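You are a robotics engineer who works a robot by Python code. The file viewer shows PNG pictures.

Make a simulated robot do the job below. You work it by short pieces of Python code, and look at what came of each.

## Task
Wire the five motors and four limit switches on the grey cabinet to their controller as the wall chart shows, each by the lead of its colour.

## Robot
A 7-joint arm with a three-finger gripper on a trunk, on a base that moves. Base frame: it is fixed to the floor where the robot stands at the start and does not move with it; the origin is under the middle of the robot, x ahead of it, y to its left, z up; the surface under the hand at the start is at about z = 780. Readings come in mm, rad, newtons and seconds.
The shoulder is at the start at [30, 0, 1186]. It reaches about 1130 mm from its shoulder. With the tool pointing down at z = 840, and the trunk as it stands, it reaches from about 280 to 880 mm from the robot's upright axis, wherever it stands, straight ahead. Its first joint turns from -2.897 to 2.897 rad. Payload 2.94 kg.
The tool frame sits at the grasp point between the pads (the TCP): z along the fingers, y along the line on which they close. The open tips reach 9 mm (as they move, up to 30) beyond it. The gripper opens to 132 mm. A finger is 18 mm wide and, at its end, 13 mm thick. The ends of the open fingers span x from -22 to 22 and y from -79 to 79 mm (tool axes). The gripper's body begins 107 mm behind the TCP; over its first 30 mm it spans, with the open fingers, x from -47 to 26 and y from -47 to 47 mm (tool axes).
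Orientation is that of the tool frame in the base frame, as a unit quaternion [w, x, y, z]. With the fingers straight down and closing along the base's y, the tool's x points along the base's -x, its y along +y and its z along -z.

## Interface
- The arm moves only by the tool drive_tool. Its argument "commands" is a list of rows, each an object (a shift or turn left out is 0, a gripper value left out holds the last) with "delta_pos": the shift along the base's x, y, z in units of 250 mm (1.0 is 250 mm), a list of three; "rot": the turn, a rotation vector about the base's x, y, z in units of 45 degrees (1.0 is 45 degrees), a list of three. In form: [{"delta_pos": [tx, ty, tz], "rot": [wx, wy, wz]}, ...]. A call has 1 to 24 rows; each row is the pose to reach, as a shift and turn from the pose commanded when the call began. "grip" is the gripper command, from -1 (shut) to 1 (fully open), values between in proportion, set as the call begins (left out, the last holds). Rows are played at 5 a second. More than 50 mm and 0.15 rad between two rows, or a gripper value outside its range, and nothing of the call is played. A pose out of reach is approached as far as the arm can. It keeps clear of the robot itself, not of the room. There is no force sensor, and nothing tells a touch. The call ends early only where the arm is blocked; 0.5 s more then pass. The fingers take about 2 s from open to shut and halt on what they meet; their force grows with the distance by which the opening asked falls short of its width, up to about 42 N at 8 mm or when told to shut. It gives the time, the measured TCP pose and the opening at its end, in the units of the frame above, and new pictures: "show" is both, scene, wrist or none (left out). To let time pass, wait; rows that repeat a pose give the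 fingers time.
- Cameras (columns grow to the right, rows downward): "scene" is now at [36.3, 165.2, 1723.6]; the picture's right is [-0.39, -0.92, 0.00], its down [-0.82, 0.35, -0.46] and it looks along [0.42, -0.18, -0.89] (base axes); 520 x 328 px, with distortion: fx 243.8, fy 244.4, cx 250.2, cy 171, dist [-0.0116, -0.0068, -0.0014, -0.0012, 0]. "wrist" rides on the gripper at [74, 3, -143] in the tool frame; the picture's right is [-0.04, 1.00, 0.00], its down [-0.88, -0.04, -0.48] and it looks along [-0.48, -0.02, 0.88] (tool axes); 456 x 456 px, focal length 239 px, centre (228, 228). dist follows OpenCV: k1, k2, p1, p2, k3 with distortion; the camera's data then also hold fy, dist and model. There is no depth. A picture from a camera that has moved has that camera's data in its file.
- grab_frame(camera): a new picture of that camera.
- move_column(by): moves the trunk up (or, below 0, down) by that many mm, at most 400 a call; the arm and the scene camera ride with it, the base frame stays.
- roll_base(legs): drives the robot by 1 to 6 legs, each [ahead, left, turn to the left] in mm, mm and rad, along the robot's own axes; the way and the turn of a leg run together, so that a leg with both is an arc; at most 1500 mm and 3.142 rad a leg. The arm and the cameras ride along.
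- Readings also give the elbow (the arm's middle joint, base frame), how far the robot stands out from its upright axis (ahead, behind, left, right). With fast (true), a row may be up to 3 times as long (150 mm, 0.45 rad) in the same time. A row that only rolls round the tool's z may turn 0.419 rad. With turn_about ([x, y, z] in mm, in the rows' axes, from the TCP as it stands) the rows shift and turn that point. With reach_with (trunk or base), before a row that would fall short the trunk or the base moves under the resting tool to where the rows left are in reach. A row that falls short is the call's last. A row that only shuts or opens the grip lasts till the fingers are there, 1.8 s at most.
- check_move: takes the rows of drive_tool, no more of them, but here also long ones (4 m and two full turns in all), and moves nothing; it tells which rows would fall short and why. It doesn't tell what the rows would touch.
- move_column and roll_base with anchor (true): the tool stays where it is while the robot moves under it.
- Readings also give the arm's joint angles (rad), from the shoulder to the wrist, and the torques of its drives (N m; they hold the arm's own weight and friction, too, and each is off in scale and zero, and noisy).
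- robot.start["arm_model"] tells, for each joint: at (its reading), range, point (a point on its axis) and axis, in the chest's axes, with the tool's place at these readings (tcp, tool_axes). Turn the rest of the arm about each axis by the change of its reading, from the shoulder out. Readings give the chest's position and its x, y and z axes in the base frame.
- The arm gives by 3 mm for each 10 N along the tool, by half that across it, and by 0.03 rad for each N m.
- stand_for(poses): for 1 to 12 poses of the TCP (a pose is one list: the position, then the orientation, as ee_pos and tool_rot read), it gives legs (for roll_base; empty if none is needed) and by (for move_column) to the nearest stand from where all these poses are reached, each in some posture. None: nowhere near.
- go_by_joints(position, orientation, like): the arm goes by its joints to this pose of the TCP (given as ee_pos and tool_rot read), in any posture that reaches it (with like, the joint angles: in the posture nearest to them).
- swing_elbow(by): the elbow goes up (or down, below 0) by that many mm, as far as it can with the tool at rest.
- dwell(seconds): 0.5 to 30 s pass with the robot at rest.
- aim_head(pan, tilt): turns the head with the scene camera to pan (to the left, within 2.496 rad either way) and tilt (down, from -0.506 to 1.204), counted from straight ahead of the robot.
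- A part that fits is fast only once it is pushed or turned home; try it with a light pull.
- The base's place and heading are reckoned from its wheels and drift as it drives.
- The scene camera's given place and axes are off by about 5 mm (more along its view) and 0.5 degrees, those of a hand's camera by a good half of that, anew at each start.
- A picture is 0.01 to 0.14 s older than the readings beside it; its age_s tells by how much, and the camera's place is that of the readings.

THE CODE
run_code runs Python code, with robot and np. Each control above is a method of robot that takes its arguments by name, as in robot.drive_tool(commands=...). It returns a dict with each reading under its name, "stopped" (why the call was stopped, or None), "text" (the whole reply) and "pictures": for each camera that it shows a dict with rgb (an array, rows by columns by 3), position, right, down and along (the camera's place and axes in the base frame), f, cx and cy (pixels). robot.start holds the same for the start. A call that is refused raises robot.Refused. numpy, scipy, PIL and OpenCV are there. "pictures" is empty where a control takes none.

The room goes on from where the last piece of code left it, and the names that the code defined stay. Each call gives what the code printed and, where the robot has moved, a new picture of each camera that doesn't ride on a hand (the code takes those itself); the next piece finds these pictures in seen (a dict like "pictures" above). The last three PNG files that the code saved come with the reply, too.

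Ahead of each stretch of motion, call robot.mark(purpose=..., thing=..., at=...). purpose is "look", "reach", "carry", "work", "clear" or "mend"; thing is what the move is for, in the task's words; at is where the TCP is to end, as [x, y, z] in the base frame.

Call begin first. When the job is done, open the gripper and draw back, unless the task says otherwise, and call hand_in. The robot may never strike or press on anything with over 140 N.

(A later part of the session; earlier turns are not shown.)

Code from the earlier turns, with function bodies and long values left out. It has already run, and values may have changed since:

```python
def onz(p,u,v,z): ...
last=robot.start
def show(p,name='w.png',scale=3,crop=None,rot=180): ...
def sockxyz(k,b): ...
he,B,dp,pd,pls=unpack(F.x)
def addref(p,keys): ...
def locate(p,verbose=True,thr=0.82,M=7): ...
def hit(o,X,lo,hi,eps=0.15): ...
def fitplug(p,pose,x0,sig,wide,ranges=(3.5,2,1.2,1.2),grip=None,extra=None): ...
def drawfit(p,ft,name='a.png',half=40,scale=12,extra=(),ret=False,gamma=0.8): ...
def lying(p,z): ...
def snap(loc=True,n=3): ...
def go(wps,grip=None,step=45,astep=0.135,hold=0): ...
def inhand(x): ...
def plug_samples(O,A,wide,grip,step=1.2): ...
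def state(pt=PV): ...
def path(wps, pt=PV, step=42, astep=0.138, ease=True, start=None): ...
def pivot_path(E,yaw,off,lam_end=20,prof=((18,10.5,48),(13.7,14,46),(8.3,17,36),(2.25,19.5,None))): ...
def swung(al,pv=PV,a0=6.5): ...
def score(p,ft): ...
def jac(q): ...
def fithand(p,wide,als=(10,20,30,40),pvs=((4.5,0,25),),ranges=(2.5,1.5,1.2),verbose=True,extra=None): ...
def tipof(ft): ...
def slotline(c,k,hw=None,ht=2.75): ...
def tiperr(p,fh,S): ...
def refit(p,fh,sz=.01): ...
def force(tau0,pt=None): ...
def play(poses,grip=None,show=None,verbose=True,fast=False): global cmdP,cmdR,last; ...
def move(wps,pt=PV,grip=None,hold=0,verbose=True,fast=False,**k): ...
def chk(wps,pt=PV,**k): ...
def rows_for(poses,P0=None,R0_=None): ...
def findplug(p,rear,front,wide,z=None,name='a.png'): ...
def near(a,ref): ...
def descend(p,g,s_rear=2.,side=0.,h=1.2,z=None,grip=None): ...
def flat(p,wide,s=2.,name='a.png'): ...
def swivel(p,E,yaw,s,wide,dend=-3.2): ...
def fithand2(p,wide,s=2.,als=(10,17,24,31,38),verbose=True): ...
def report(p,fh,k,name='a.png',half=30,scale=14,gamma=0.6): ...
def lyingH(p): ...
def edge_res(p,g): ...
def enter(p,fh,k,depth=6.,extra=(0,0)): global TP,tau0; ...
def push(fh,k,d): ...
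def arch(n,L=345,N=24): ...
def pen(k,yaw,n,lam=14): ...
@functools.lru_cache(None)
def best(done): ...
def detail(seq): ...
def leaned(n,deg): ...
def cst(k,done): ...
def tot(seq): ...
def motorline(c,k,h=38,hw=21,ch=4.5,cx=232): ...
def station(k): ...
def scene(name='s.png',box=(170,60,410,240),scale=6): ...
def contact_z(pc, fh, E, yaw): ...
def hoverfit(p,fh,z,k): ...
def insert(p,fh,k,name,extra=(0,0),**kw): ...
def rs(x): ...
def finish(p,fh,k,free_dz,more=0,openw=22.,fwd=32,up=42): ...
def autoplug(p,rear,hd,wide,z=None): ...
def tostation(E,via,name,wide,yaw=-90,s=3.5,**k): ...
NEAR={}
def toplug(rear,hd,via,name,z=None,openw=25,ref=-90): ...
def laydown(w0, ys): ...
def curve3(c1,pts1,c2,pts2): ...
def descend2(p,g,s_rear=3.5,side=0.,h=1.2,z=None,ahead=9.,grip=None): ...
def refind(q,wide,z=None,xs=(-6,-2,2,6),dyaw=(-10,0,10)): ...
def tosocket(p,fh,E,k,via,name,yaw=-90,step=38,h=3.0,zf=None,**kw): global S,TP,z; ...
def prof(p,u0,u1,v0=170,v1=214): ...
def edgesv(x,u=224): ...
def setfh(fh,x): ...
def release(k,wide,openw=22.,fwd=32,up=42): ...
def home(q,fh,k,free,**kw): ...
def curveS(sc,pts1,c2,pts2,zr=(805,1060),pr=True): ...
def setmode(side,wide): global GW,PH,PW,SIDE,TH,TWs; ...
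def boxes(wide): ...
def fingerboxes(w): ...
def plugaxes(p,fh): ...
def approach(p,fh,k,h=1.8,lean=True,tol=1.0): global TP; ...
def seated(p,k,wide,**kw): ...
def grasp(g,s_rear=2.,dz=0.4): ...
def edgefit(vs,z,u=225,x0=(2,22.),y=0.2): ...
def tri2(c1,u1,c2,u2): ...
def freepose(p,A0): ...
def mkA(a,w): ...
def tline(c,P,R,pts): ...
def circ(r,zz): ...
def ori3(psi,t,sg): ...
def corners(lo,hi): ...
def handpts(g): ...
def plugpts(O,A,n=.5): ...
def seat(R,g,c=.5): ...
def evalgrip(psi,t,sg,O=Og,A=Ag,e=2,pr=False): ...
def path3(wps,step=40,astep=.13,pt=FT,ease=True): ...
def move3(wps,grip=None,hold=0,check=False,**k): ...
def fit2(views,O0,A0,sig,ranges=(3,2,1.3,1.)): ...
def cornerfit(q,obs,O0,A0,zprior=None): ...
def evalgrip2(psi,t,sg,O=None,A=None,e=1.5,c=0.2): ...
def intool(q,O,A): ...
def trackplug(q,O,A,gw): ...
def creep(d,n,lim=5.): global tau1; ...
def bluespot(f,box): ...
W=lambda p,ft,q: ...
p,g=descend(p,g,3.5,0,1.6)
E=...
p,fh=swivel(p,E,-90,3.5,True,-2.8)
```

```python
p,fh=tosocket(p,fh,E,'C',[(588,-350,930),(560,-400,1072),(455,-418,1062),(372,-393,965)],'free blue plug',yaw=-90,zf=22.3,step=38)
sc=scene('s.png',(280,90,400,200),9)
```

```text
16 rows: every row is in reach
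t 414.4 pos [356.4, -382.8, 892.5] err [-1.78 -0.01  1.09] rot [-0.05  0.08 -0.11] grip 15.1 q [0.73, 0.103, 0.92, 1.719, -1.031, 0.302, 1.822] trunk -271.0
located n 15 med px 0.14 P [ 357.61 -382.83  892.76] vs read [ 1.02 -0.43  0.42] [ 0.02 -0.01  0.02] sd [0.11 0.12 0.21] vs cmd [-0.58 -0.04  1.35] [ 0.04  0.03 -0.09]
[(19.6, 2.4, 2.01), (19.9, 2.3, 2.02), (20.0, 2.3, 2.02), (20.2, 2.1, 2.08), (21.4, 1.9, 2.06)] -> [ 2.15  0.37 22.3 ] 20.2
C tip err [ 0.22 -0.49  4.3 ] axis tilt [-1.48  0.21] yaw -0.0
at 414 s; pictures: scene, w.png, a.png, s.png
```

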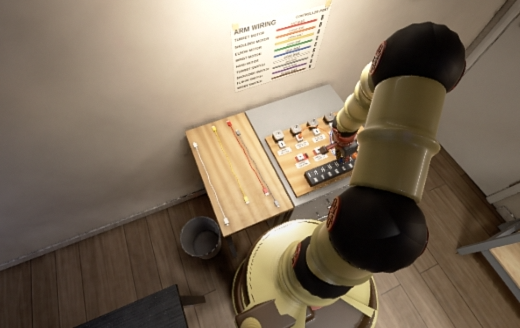

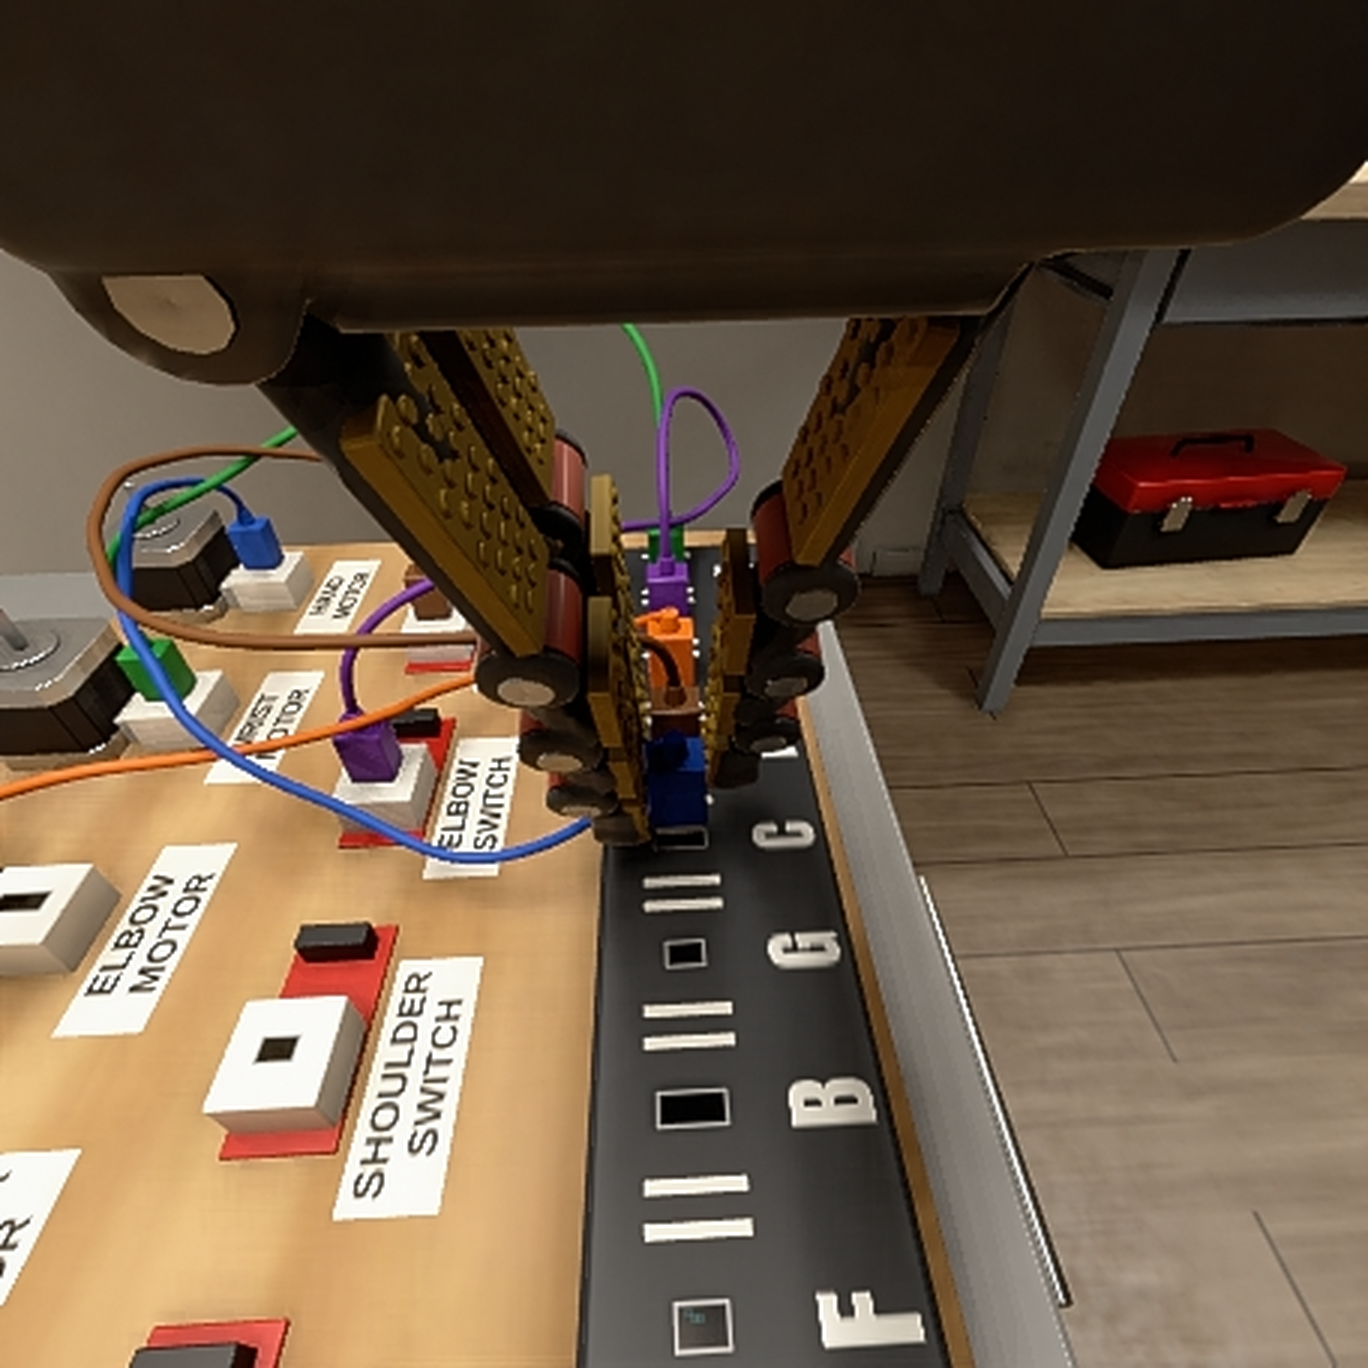

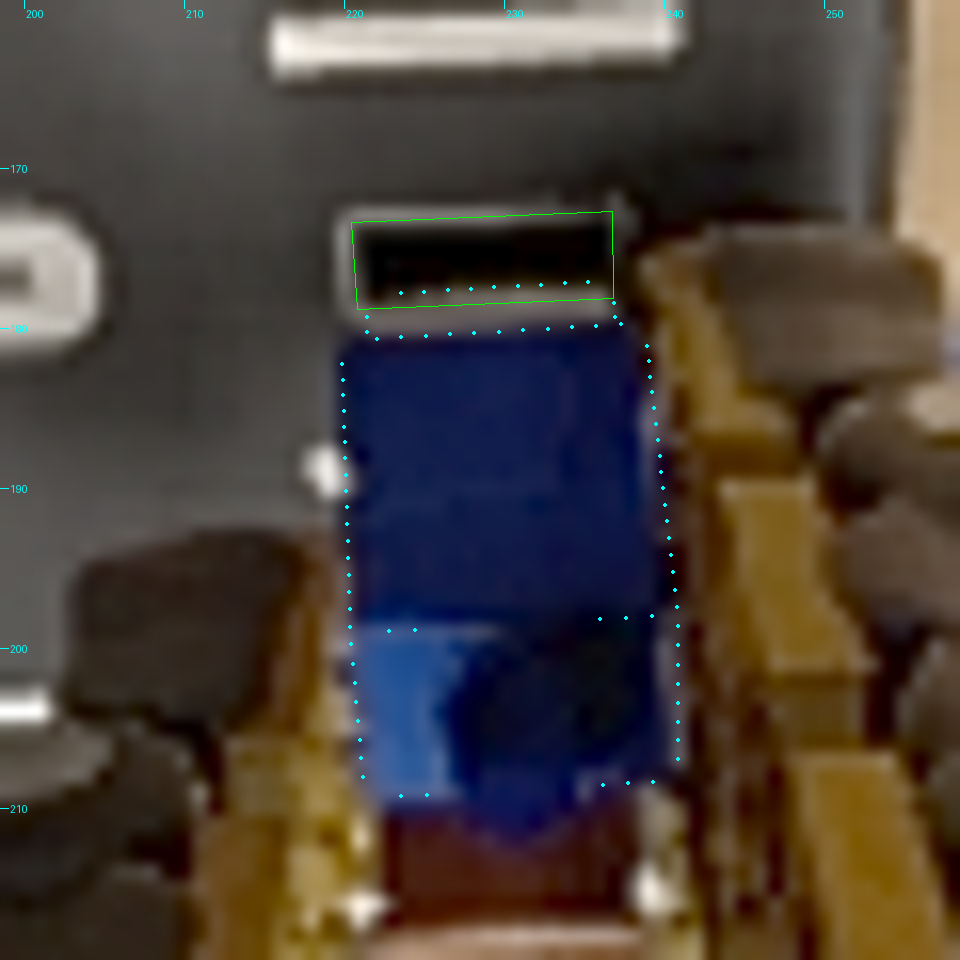

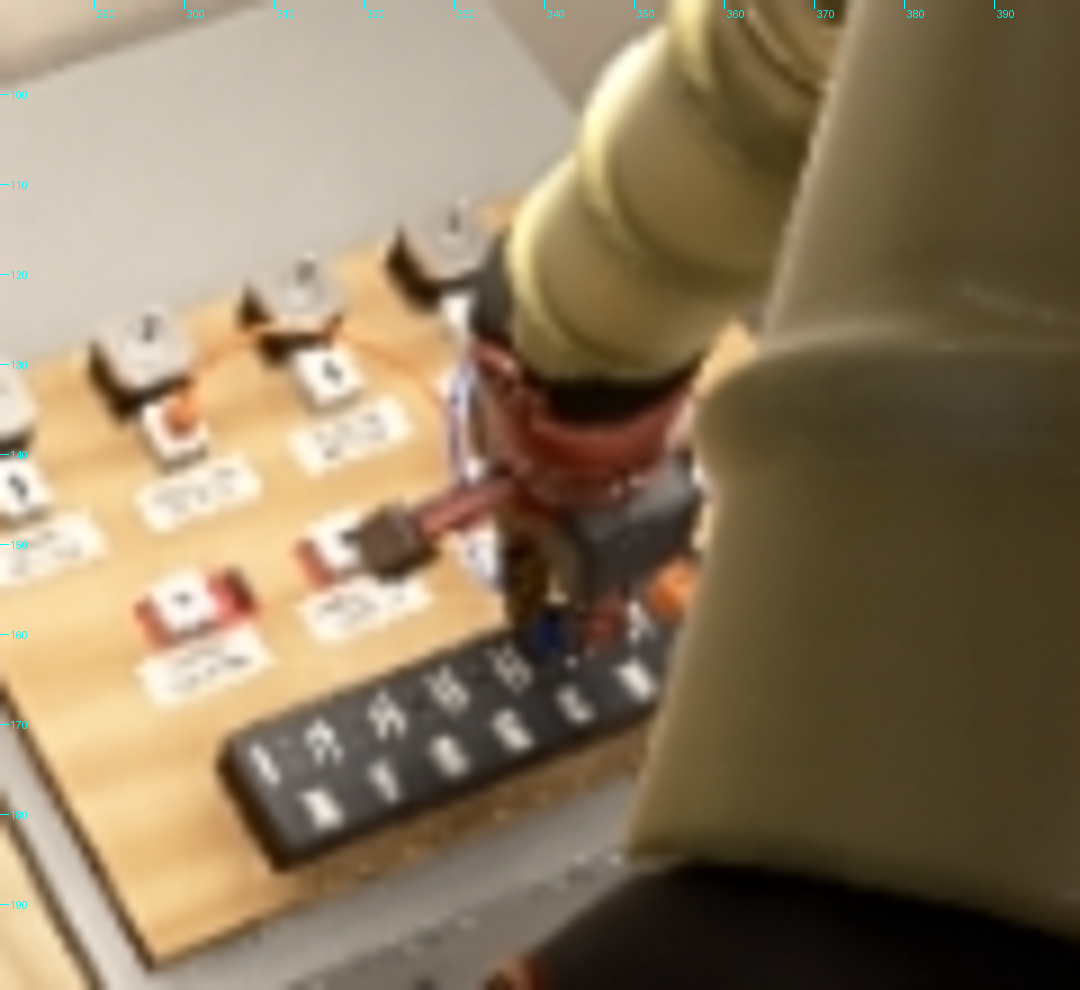

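```python
fh=setfh(fh,[2.15,.3,22.3,np.radians(20.2),0,0])
p=approach(p,fh,'C',h=1.7)
e=report(p,fh,'C',scale=16)
```

```text
t 415.1 pos [357.6, -381.7, 888.8] err [ 0.32  0.57 -0.03] rot [ 0.03  0.16 -0.13] grip 15.1 q [0.73, 0.101, 0.932, 1.712, -1.04, 0.3, 1.831] trunk -271.0
located n 14 med px 0.09 P [ 356.57 -382.36  889.84] vs read [-0.34 -0.7   1.14] [ 0.04 -0.02  0.05] sd [0.1  0.12 0.21] vs cmd [-0.71 -0.09  1.02] [ 0.11  0.08 -0.13]
C tip err [-0.19  0.02  1.36] axis tilt [-0.08  0.24] yaw -0.2
at 415 s; pictures: scene, a.png
```

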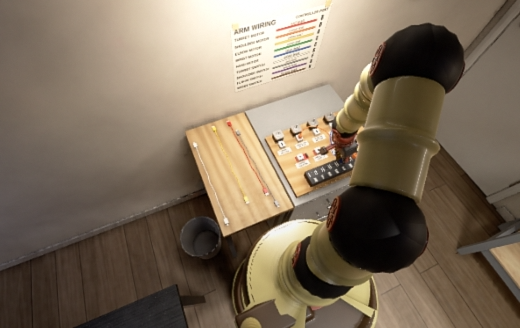

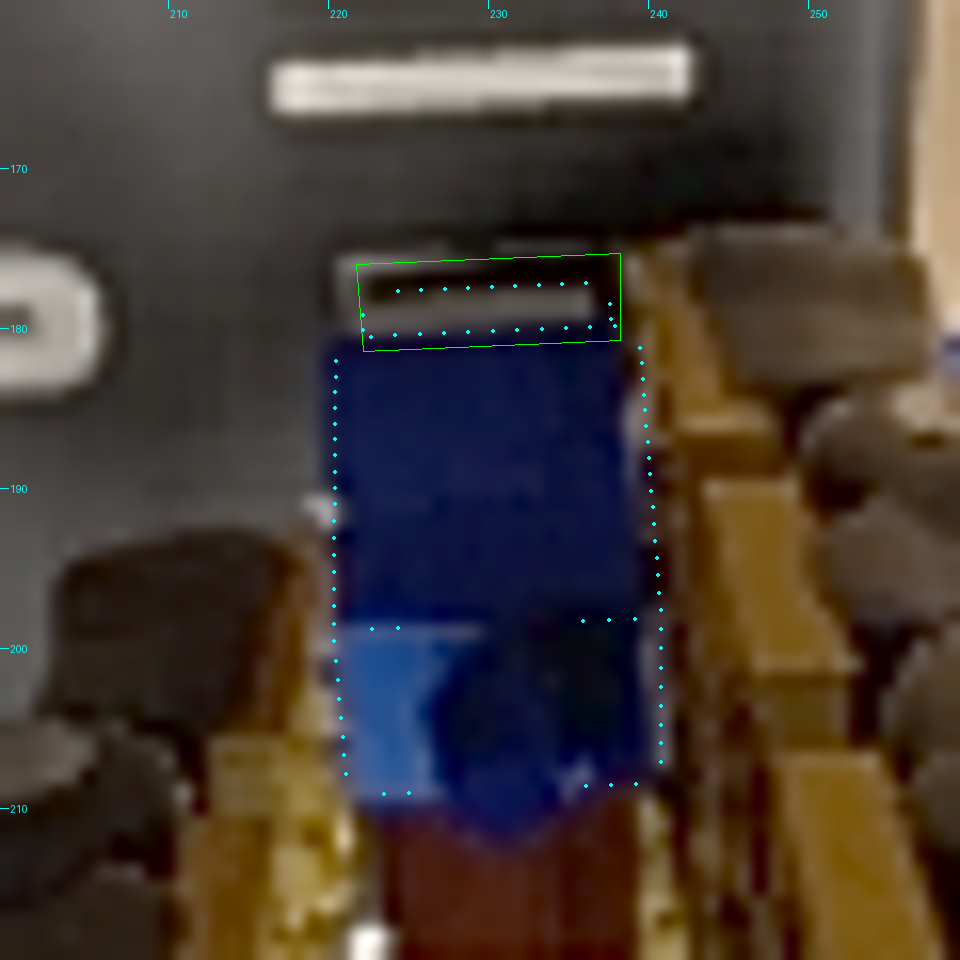

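```python
fh=hoverfit(p,fh,22.3,'C');print(fh['x'][:3],np.degrees(fh['x'][3:]))
e=tiperr(p,fh,sockxyz('C',B))
if -1.3<e[0]<-.55 and abs(e[1])<.6:
    p,ok=insert(p,fh,'C','blue plug into port C',fwd=None,up=50,openw=21)
    print(ok)
```

```text
[(14.7, 2.3, 1.83), (19.5, 2.3, 1.94), (19.6, 2.3, 1.92), (20.1, 2.2, 1.96), (25.1, 1.3, 1.95)] -> [ 2.17  0.49 22.3 ] 20.1
C tip err [-0.89 -0.03  1.37] axis tilt [-1.82  0.11] yaw -0.2
[ 2.17  0.49 22.3 ] [20.07  0.04  1.73]
located n 15 med px 0.12 P [ 357.46 -382.68  885.24] vs read [ 0.41 -0.33  1.12] [ 0.02 -0.05  0.03] sd [0.1  0.11 0.21] vs cmd [-0.72 -0.44  4.28] [ 0.13  0.04 -0.12]
C tip err [ 0.03 -0.34 -3.24] axis tilt [-1.78  0.12] yaw -0.2
F [-0.41  2.19  7.52]
located n 15 med px 0.14 P [ 357.55 -382.45  880.21] vs read [ 0.11 -0.11  0.92] [ 0.02  0.01 -0.04] sd [0.09 0.11 0.21] vs cmd [-0.62 -0.22  9.92] [-0.17 -0.13 -0.13]
C tip err [ 0.28 -0.38 -8.24] axis tilt [-1.6  -0.17] yaw -0.2
F [-2.13  2.77 19.66]
located n 15 med px 0.13 P [ 357.46 -382.74  880.32] vs read [ 0.72 -0.71  0.52] [-0.07 -0.05  0.1 ] sd [0.09 0.1  0.21] vs cmd [-0.71 -0.51 -0.37] [ 0.25 -0.1  -0.07]
C tip err [ 0.17 -0.3  -8.17] axis tilt [-1.63  0.24] yaw -0.1
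F [ 3.08  0.27 -4.83]
t 420.7 pos [357.5, -365.5, 927.9] err [-0.64 -0.42  0.75] rot [-0.21  0.08 -0.11] grip 21.0 q [0.696, 0.038, 0.857, 1.808, -0.941, 0.335, 1.754] trunk -271.0
located n 17 med px 0.11 P [ 357.47 -365.03  929.25] vs read [ 0.56 -0.24  0.35] [-0.03 -0.1   0.03] sd [0.15 0.19 0.23] vs cmd [-0.68  0.05  2.1 ] [-0.27 -0.04 -0.  ]
C seat offset [ 0.34 -0.01 -0.23] tilt [0.74 0.29] sd [0.18 0.2  0.5 ] rms 0.25
True
at 421 s; pictures: scene, a.png, b.png, w.png
```

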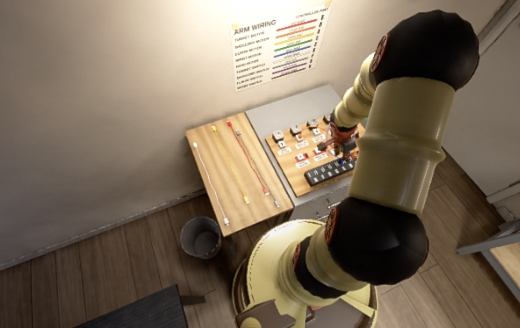

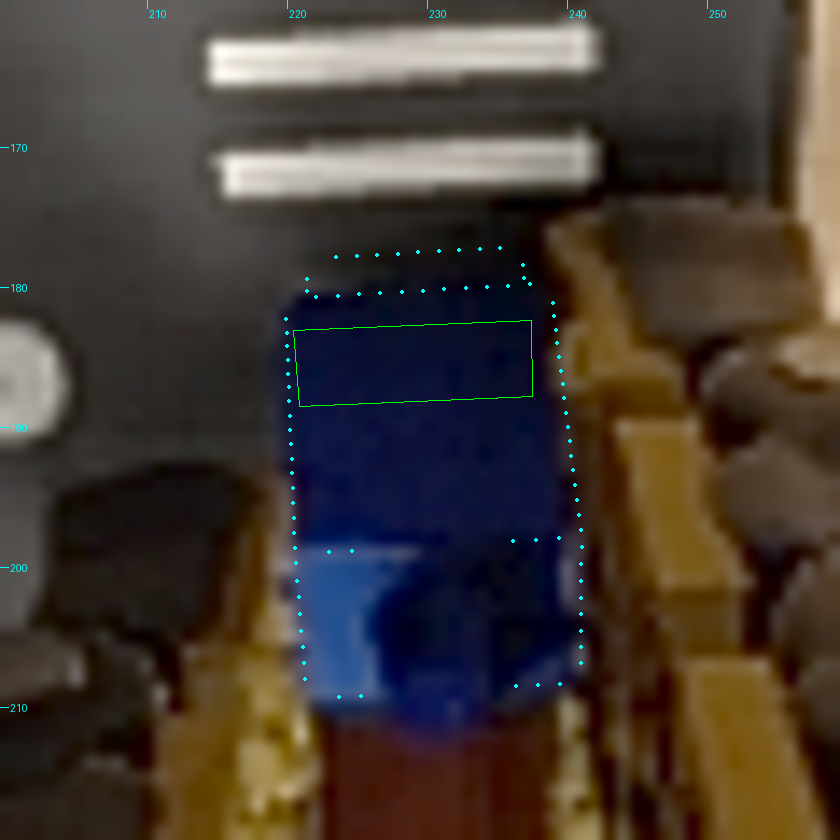

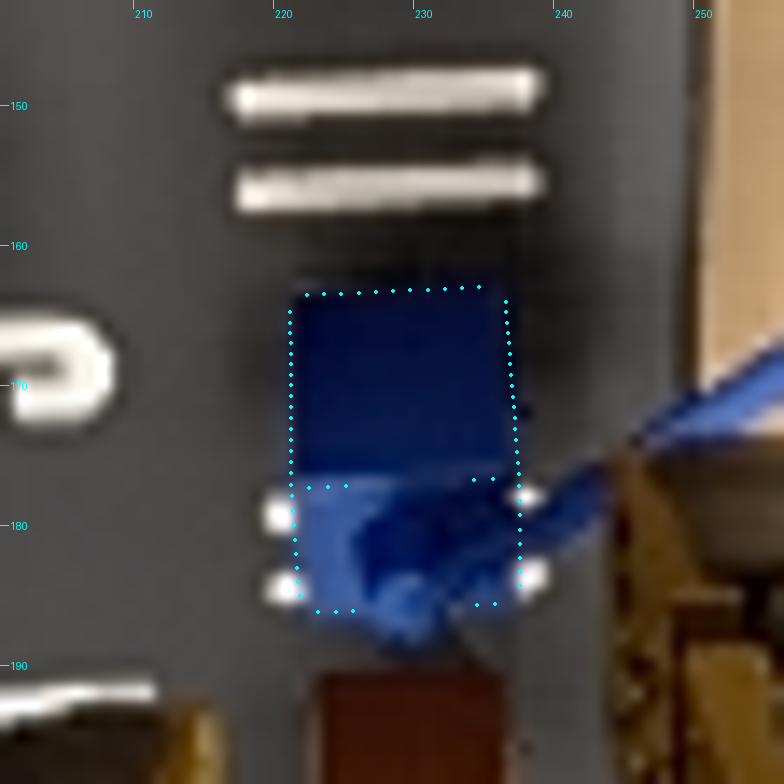

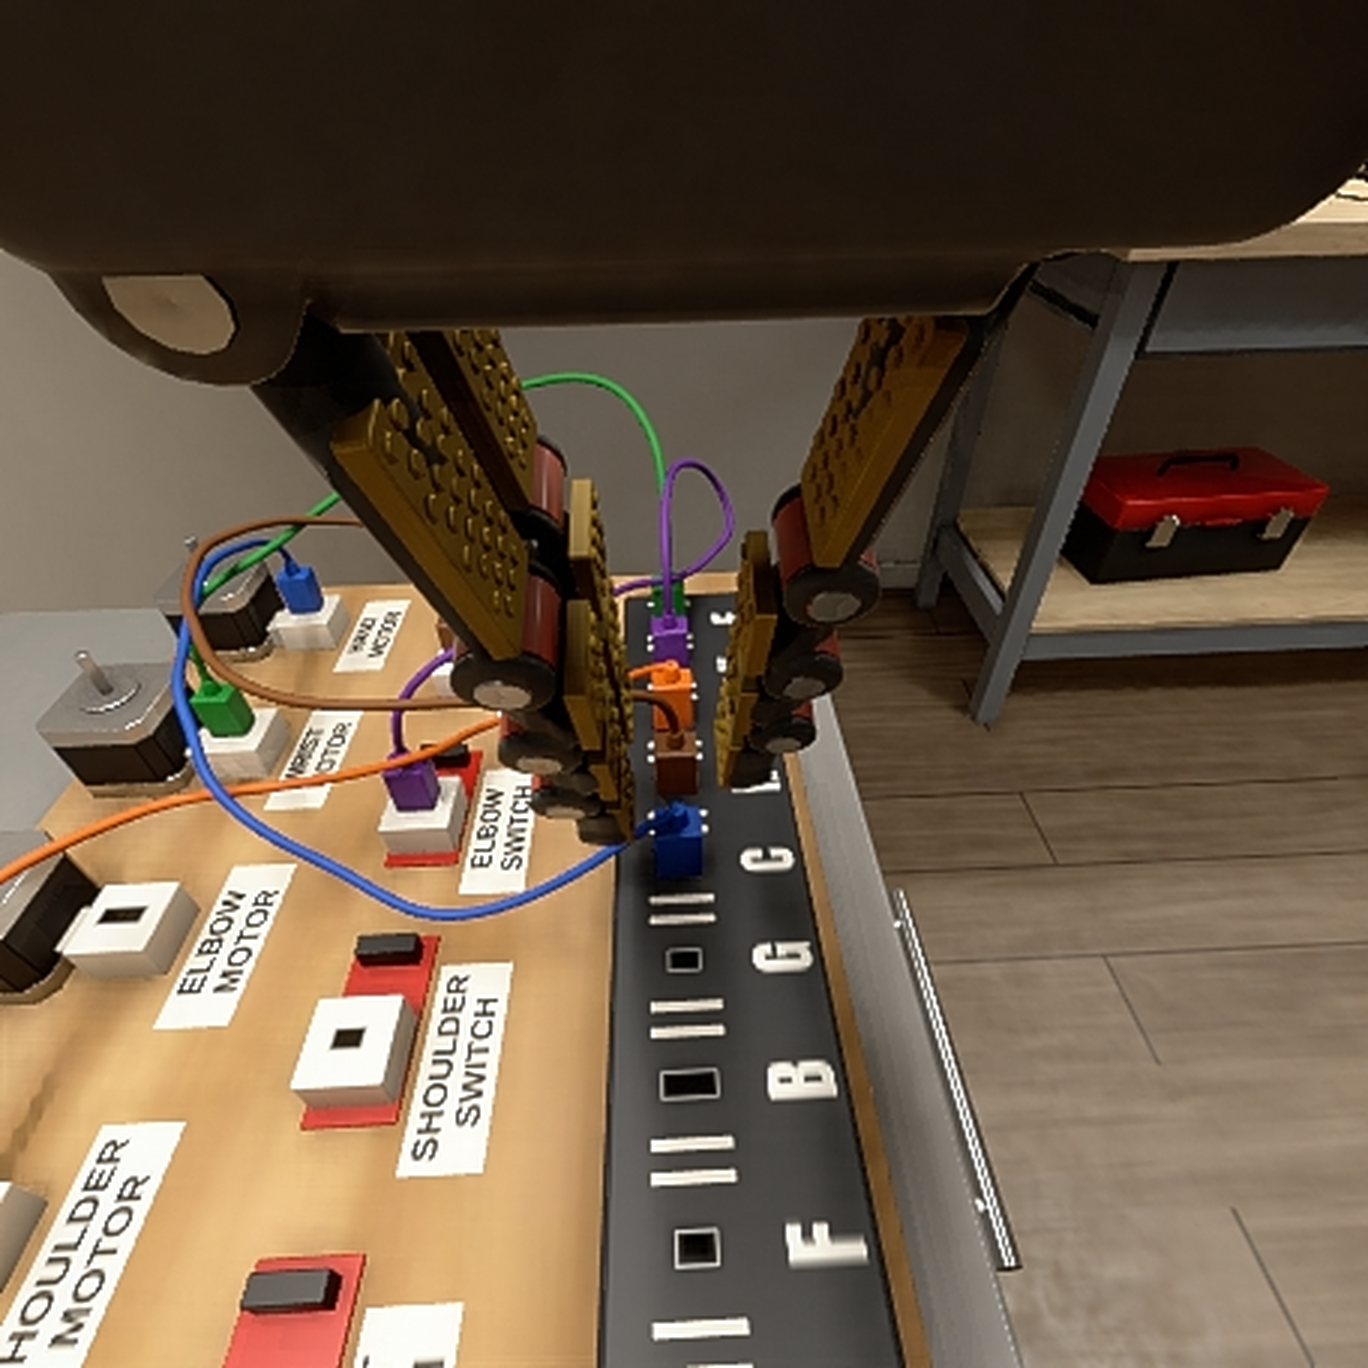

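```python
setmode(False,False);print(NEAR)
rear=NEAR['white'][:2] if not isinstance(NEAR['white'],dict) else None
p=toplug(rear,180,[(352,-290,925,-75,13),(342,-100,905,-38,2),(339,95,855,-6,0)],'white lead',ref=0)
g=autoplug(p,rear,180,False)
```

```text
{'white': array([333.73, 145.42,   3.16,  -0.36]), 'orange': array([316.78, 113.08,   3.15,   0.17]), 'brown': array([325.34,  21.56,   3.12,  -0.43]), 'grey': array([323.92, -71.12,   3.18,  -0.26]), 'red': array([390.72, -51.37,   3.18,  -0.09]), 'yellow': array([388.  ,  37.6 ,   3.16,   0.  ]), 'blue': array([380.4 ,  90.3 ,   3.15,   0.  ])}
15 rows: every row is in reach
t 425.1 pos [335.4, 146.5, 844.9] err [-3.33  1.08  1.7 ] rot [-0.23 -0.    0.23] grip 25.1 q [-0.443, 0.36, 0.473, 2.257, -0.03, 0.047, 0.471] trunk -271.0
no board patches; P [336.06 146.38 844.43] vs cmd [-2.67  0.96  1.23]
plug rear [333.75 147.14] heading 181.1 dz -0.2 rms 0.21 94
at 425 s; pictures: scene, w.png, a.png
```

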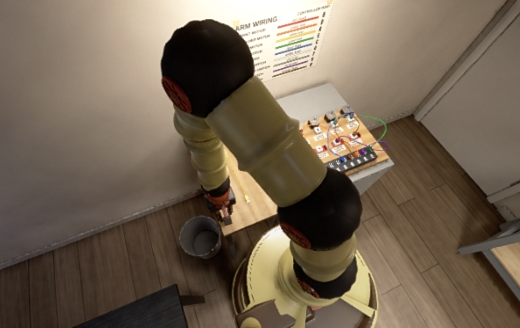

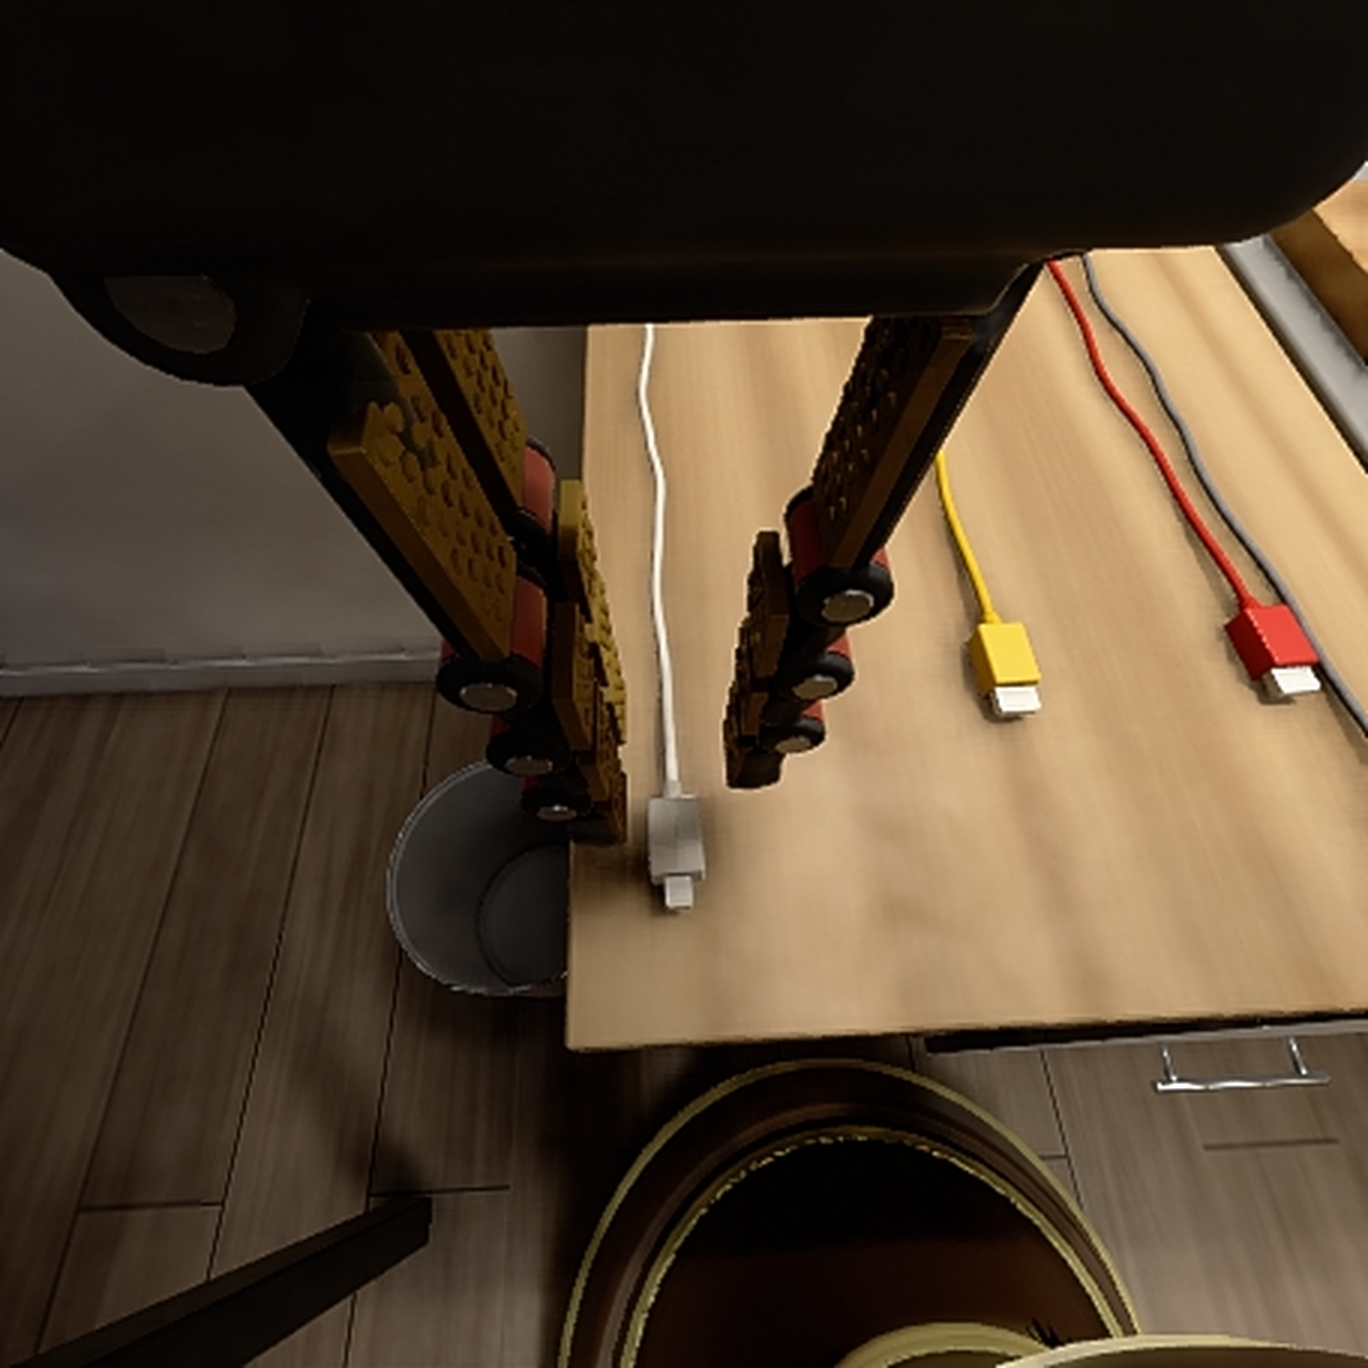

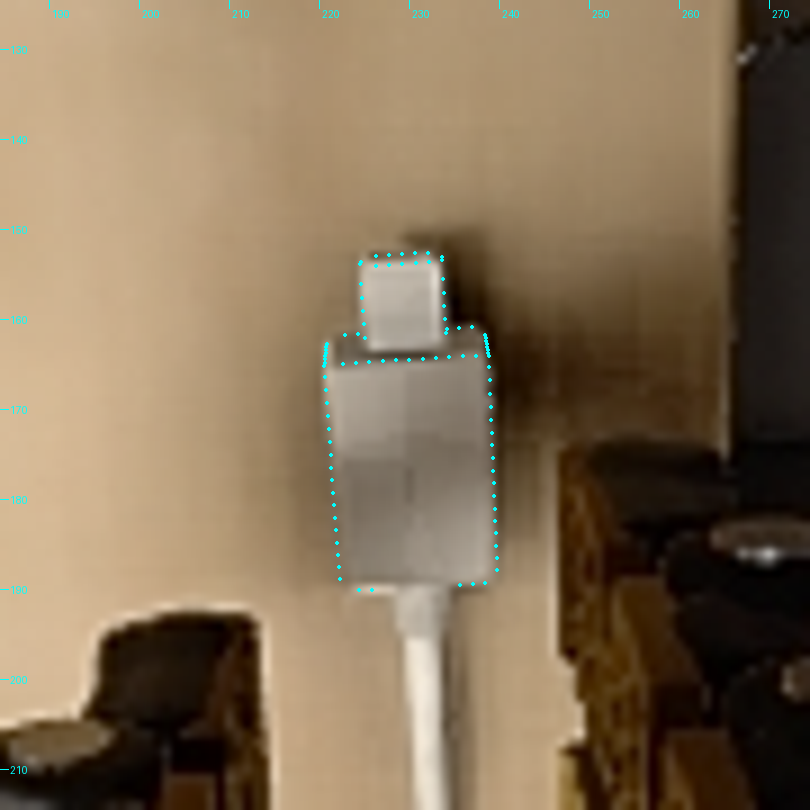

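```python
for nm,uv in dict(white=(194.7,145.3),yellow=(213.6,128.5),red=(228.8,123.5),grey=(237.5,132.5)).items(): print(nm,np.round(onz(sc,*uv,789)))
p,g=descend(p,g,3.5,0,1.6)
```

```text
white [714. 155. 789.]
yellow [771.  43. 789.]
red [770. -36. 789.]
grey [704. -55. 789.]
t 426.0 pos [337.6, 146.6, 812.7] err [-2.3   0.27  1.13] rot [-0.11 -0.   -0.  ] grip 25.1 q [-0.443, 0.398, 0.525, 2.206, -0.066, 0.009, 0.49] trunk -260.0
no board patches; P [337.87 146.9  813.77] vs cmd [-2.04  0.57  2.2 ]
in tool [ 2.79 -0.01 26.45] yaw err -0.3 rms 0.31 tip height 2.6 [-1.42, -20.51, -14.1, -0.63, -0.01, 0.2, 0.0]
at 426 s; pictures: scene, b.png
```

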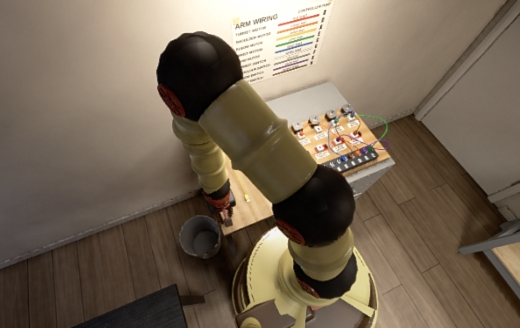

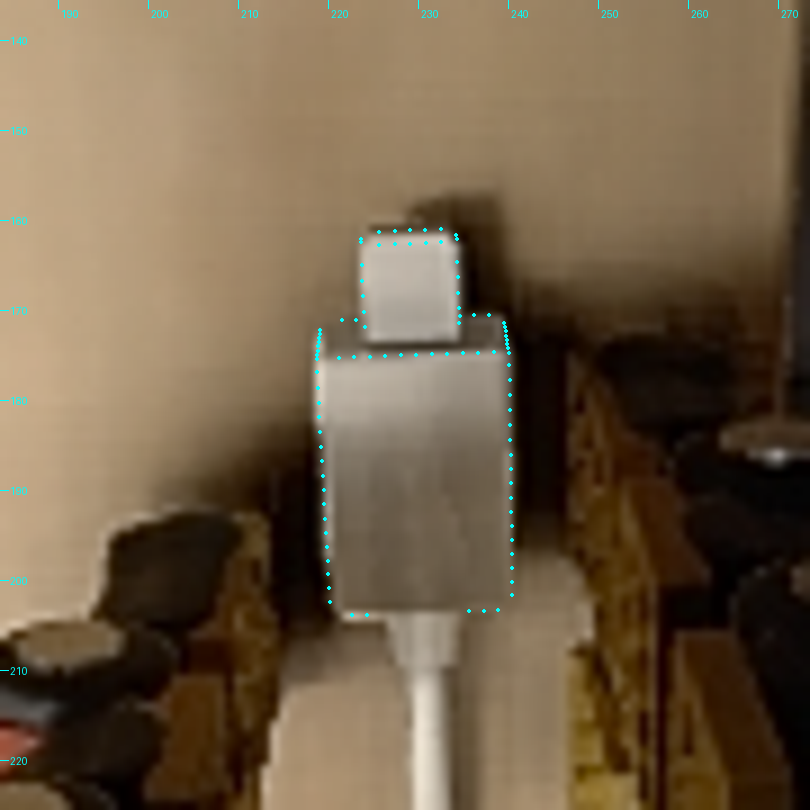

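```python
grasp(g,3.5,dz=0.)
if 13.5<last['grip_width']<16.5:
    w0=state()
    robot.mark(purpose='carry',thing='white lead',at=[698,145,1215])
    wp=[w0+[5,0,40,0,0],(448,140,995,-22,0),(595,140,1108,-58,0),(680,148,1138,-80,0),(698,150,1192,-90,0)]
    if chk(wp,step=34): move(wp,step=34)
    p=snap(False,1);show(p,'a.png',2)
    sc=scene('b.png',(150,30,290,170),7)
```

```text
t 427.8 pos [338.3, 146.7, 813.8] err [-2.32  0.37  2.23] rot [-0.23  0.23 -0.  ] grip 15.0 q [-0.442, 0.403, 0.522, 2.203, -0.066, 0.016, 0.487] trunk -253.0
19 rows: every row is in reach
t 432.1 pos [698.1, 143.8, 1219.7] err [0.1 0.3 3. ] rot [-0.24  0.41  0.  ] grip 15.0 q [-0.211, 0.553, -0.033, 1.288, -0.003, 1.332, 1.784] trunk -253.0
at 434 s; pictures: scene, a.png, b.png
```

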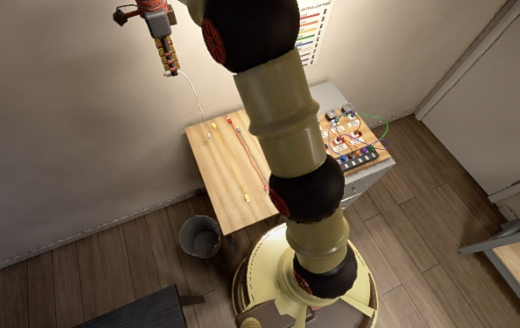

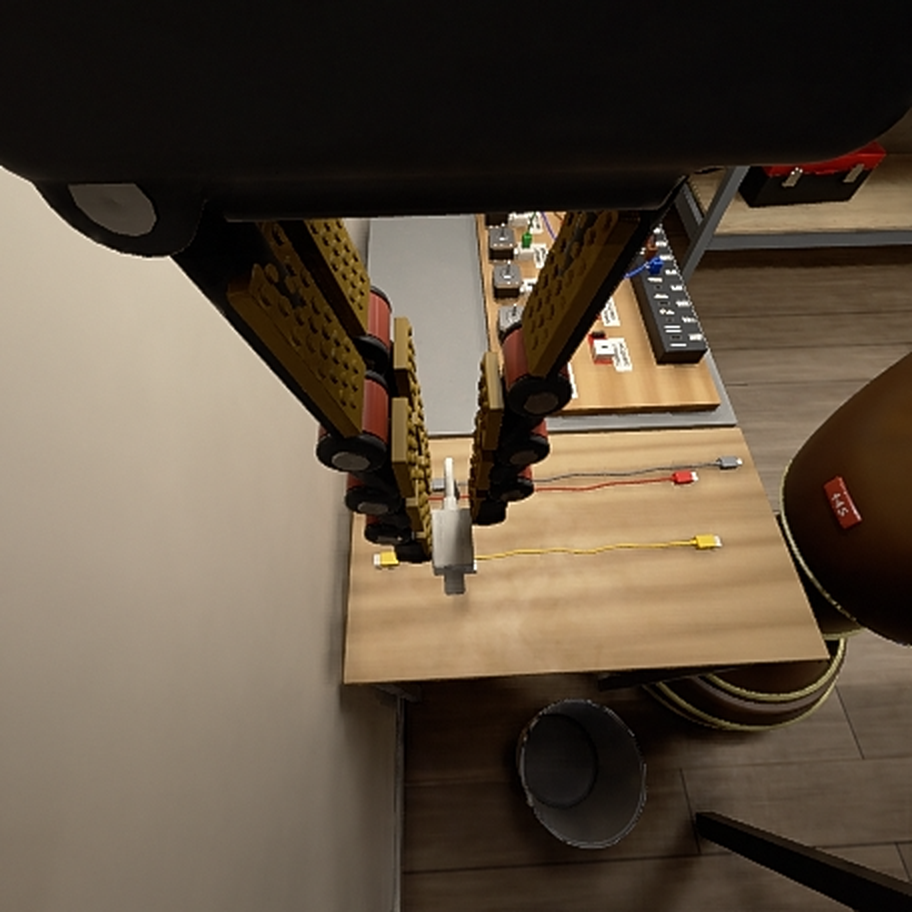

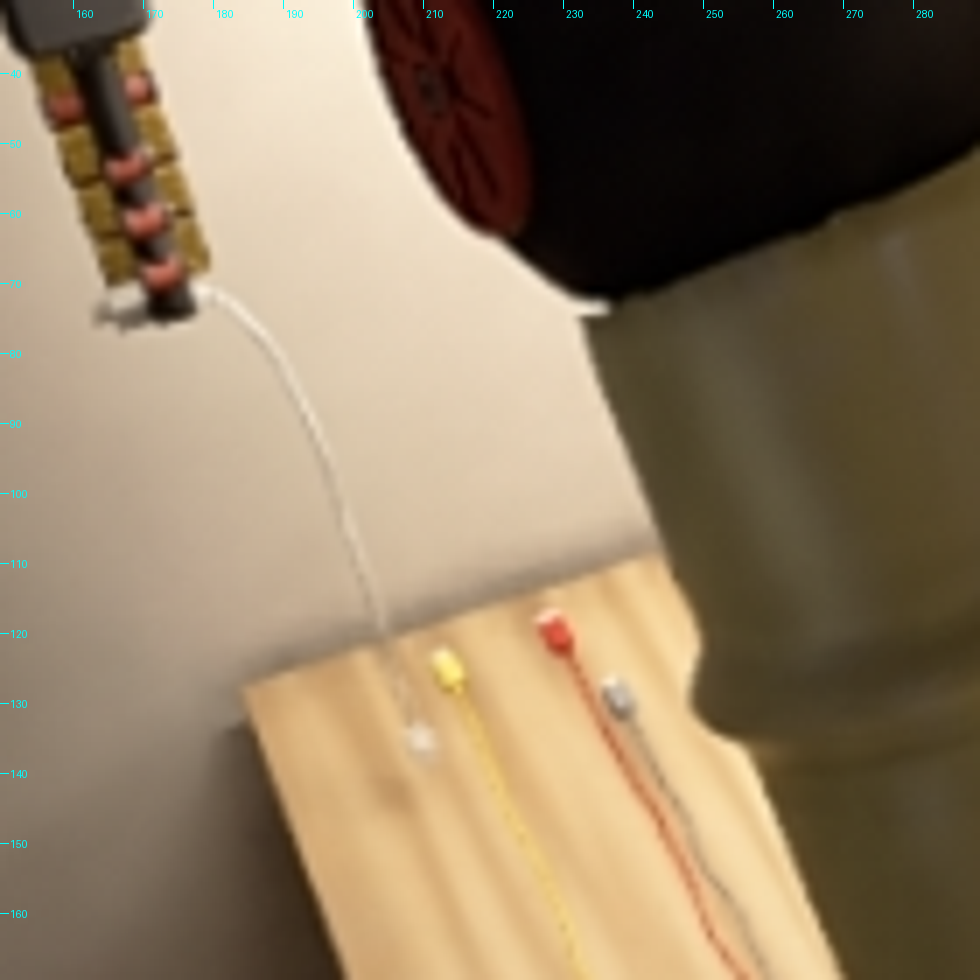

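```python
print(np.round(onz(sc,209.7,135.3,838)))
E=station('m2')
p,fh=tostation(E,[(701,30,1189,-90,0),(704,-130,1174,-90,0),(706,-203,1153,-90,0),(701,-272,1124,-90,0),(682,-324,1065,-90,3),(643,-347,992,-90,17),(607,-344,945,-90,36)],'white lead',False,step=34)
sc=scene('s.png',(230,60,370,160),8)
```

```text
[688.  82. 838.]
21 rows: every row is in reach
t 442.0 pos [587.4, -331.3, 872.6] err [-2.92  0.02  0.66] rot [-0.24 -0.03 -0.07] grip 15.0 q [0.234, 0.642, 0.567, 1.501, -1.407, 0.826, 2.564] trunk -248.0
located n 3 med px 0.05 P [ 587.44 -331.14  873.31] vs read [0.16 0.22 0.78] [-0.02 -0.07 -0.01] sd [0.23 0.28 0.32] vs cmd [-2.88  0.17  1.38] [-0.21 -0.12 -0.14]
in hand [ 4.53  0.07 24.89] 90.3 rms 0.29
pivot at [ -1.37 -26.91  10.43]
at 442 s; pictures: scene, w.png, a.png, s.png
```

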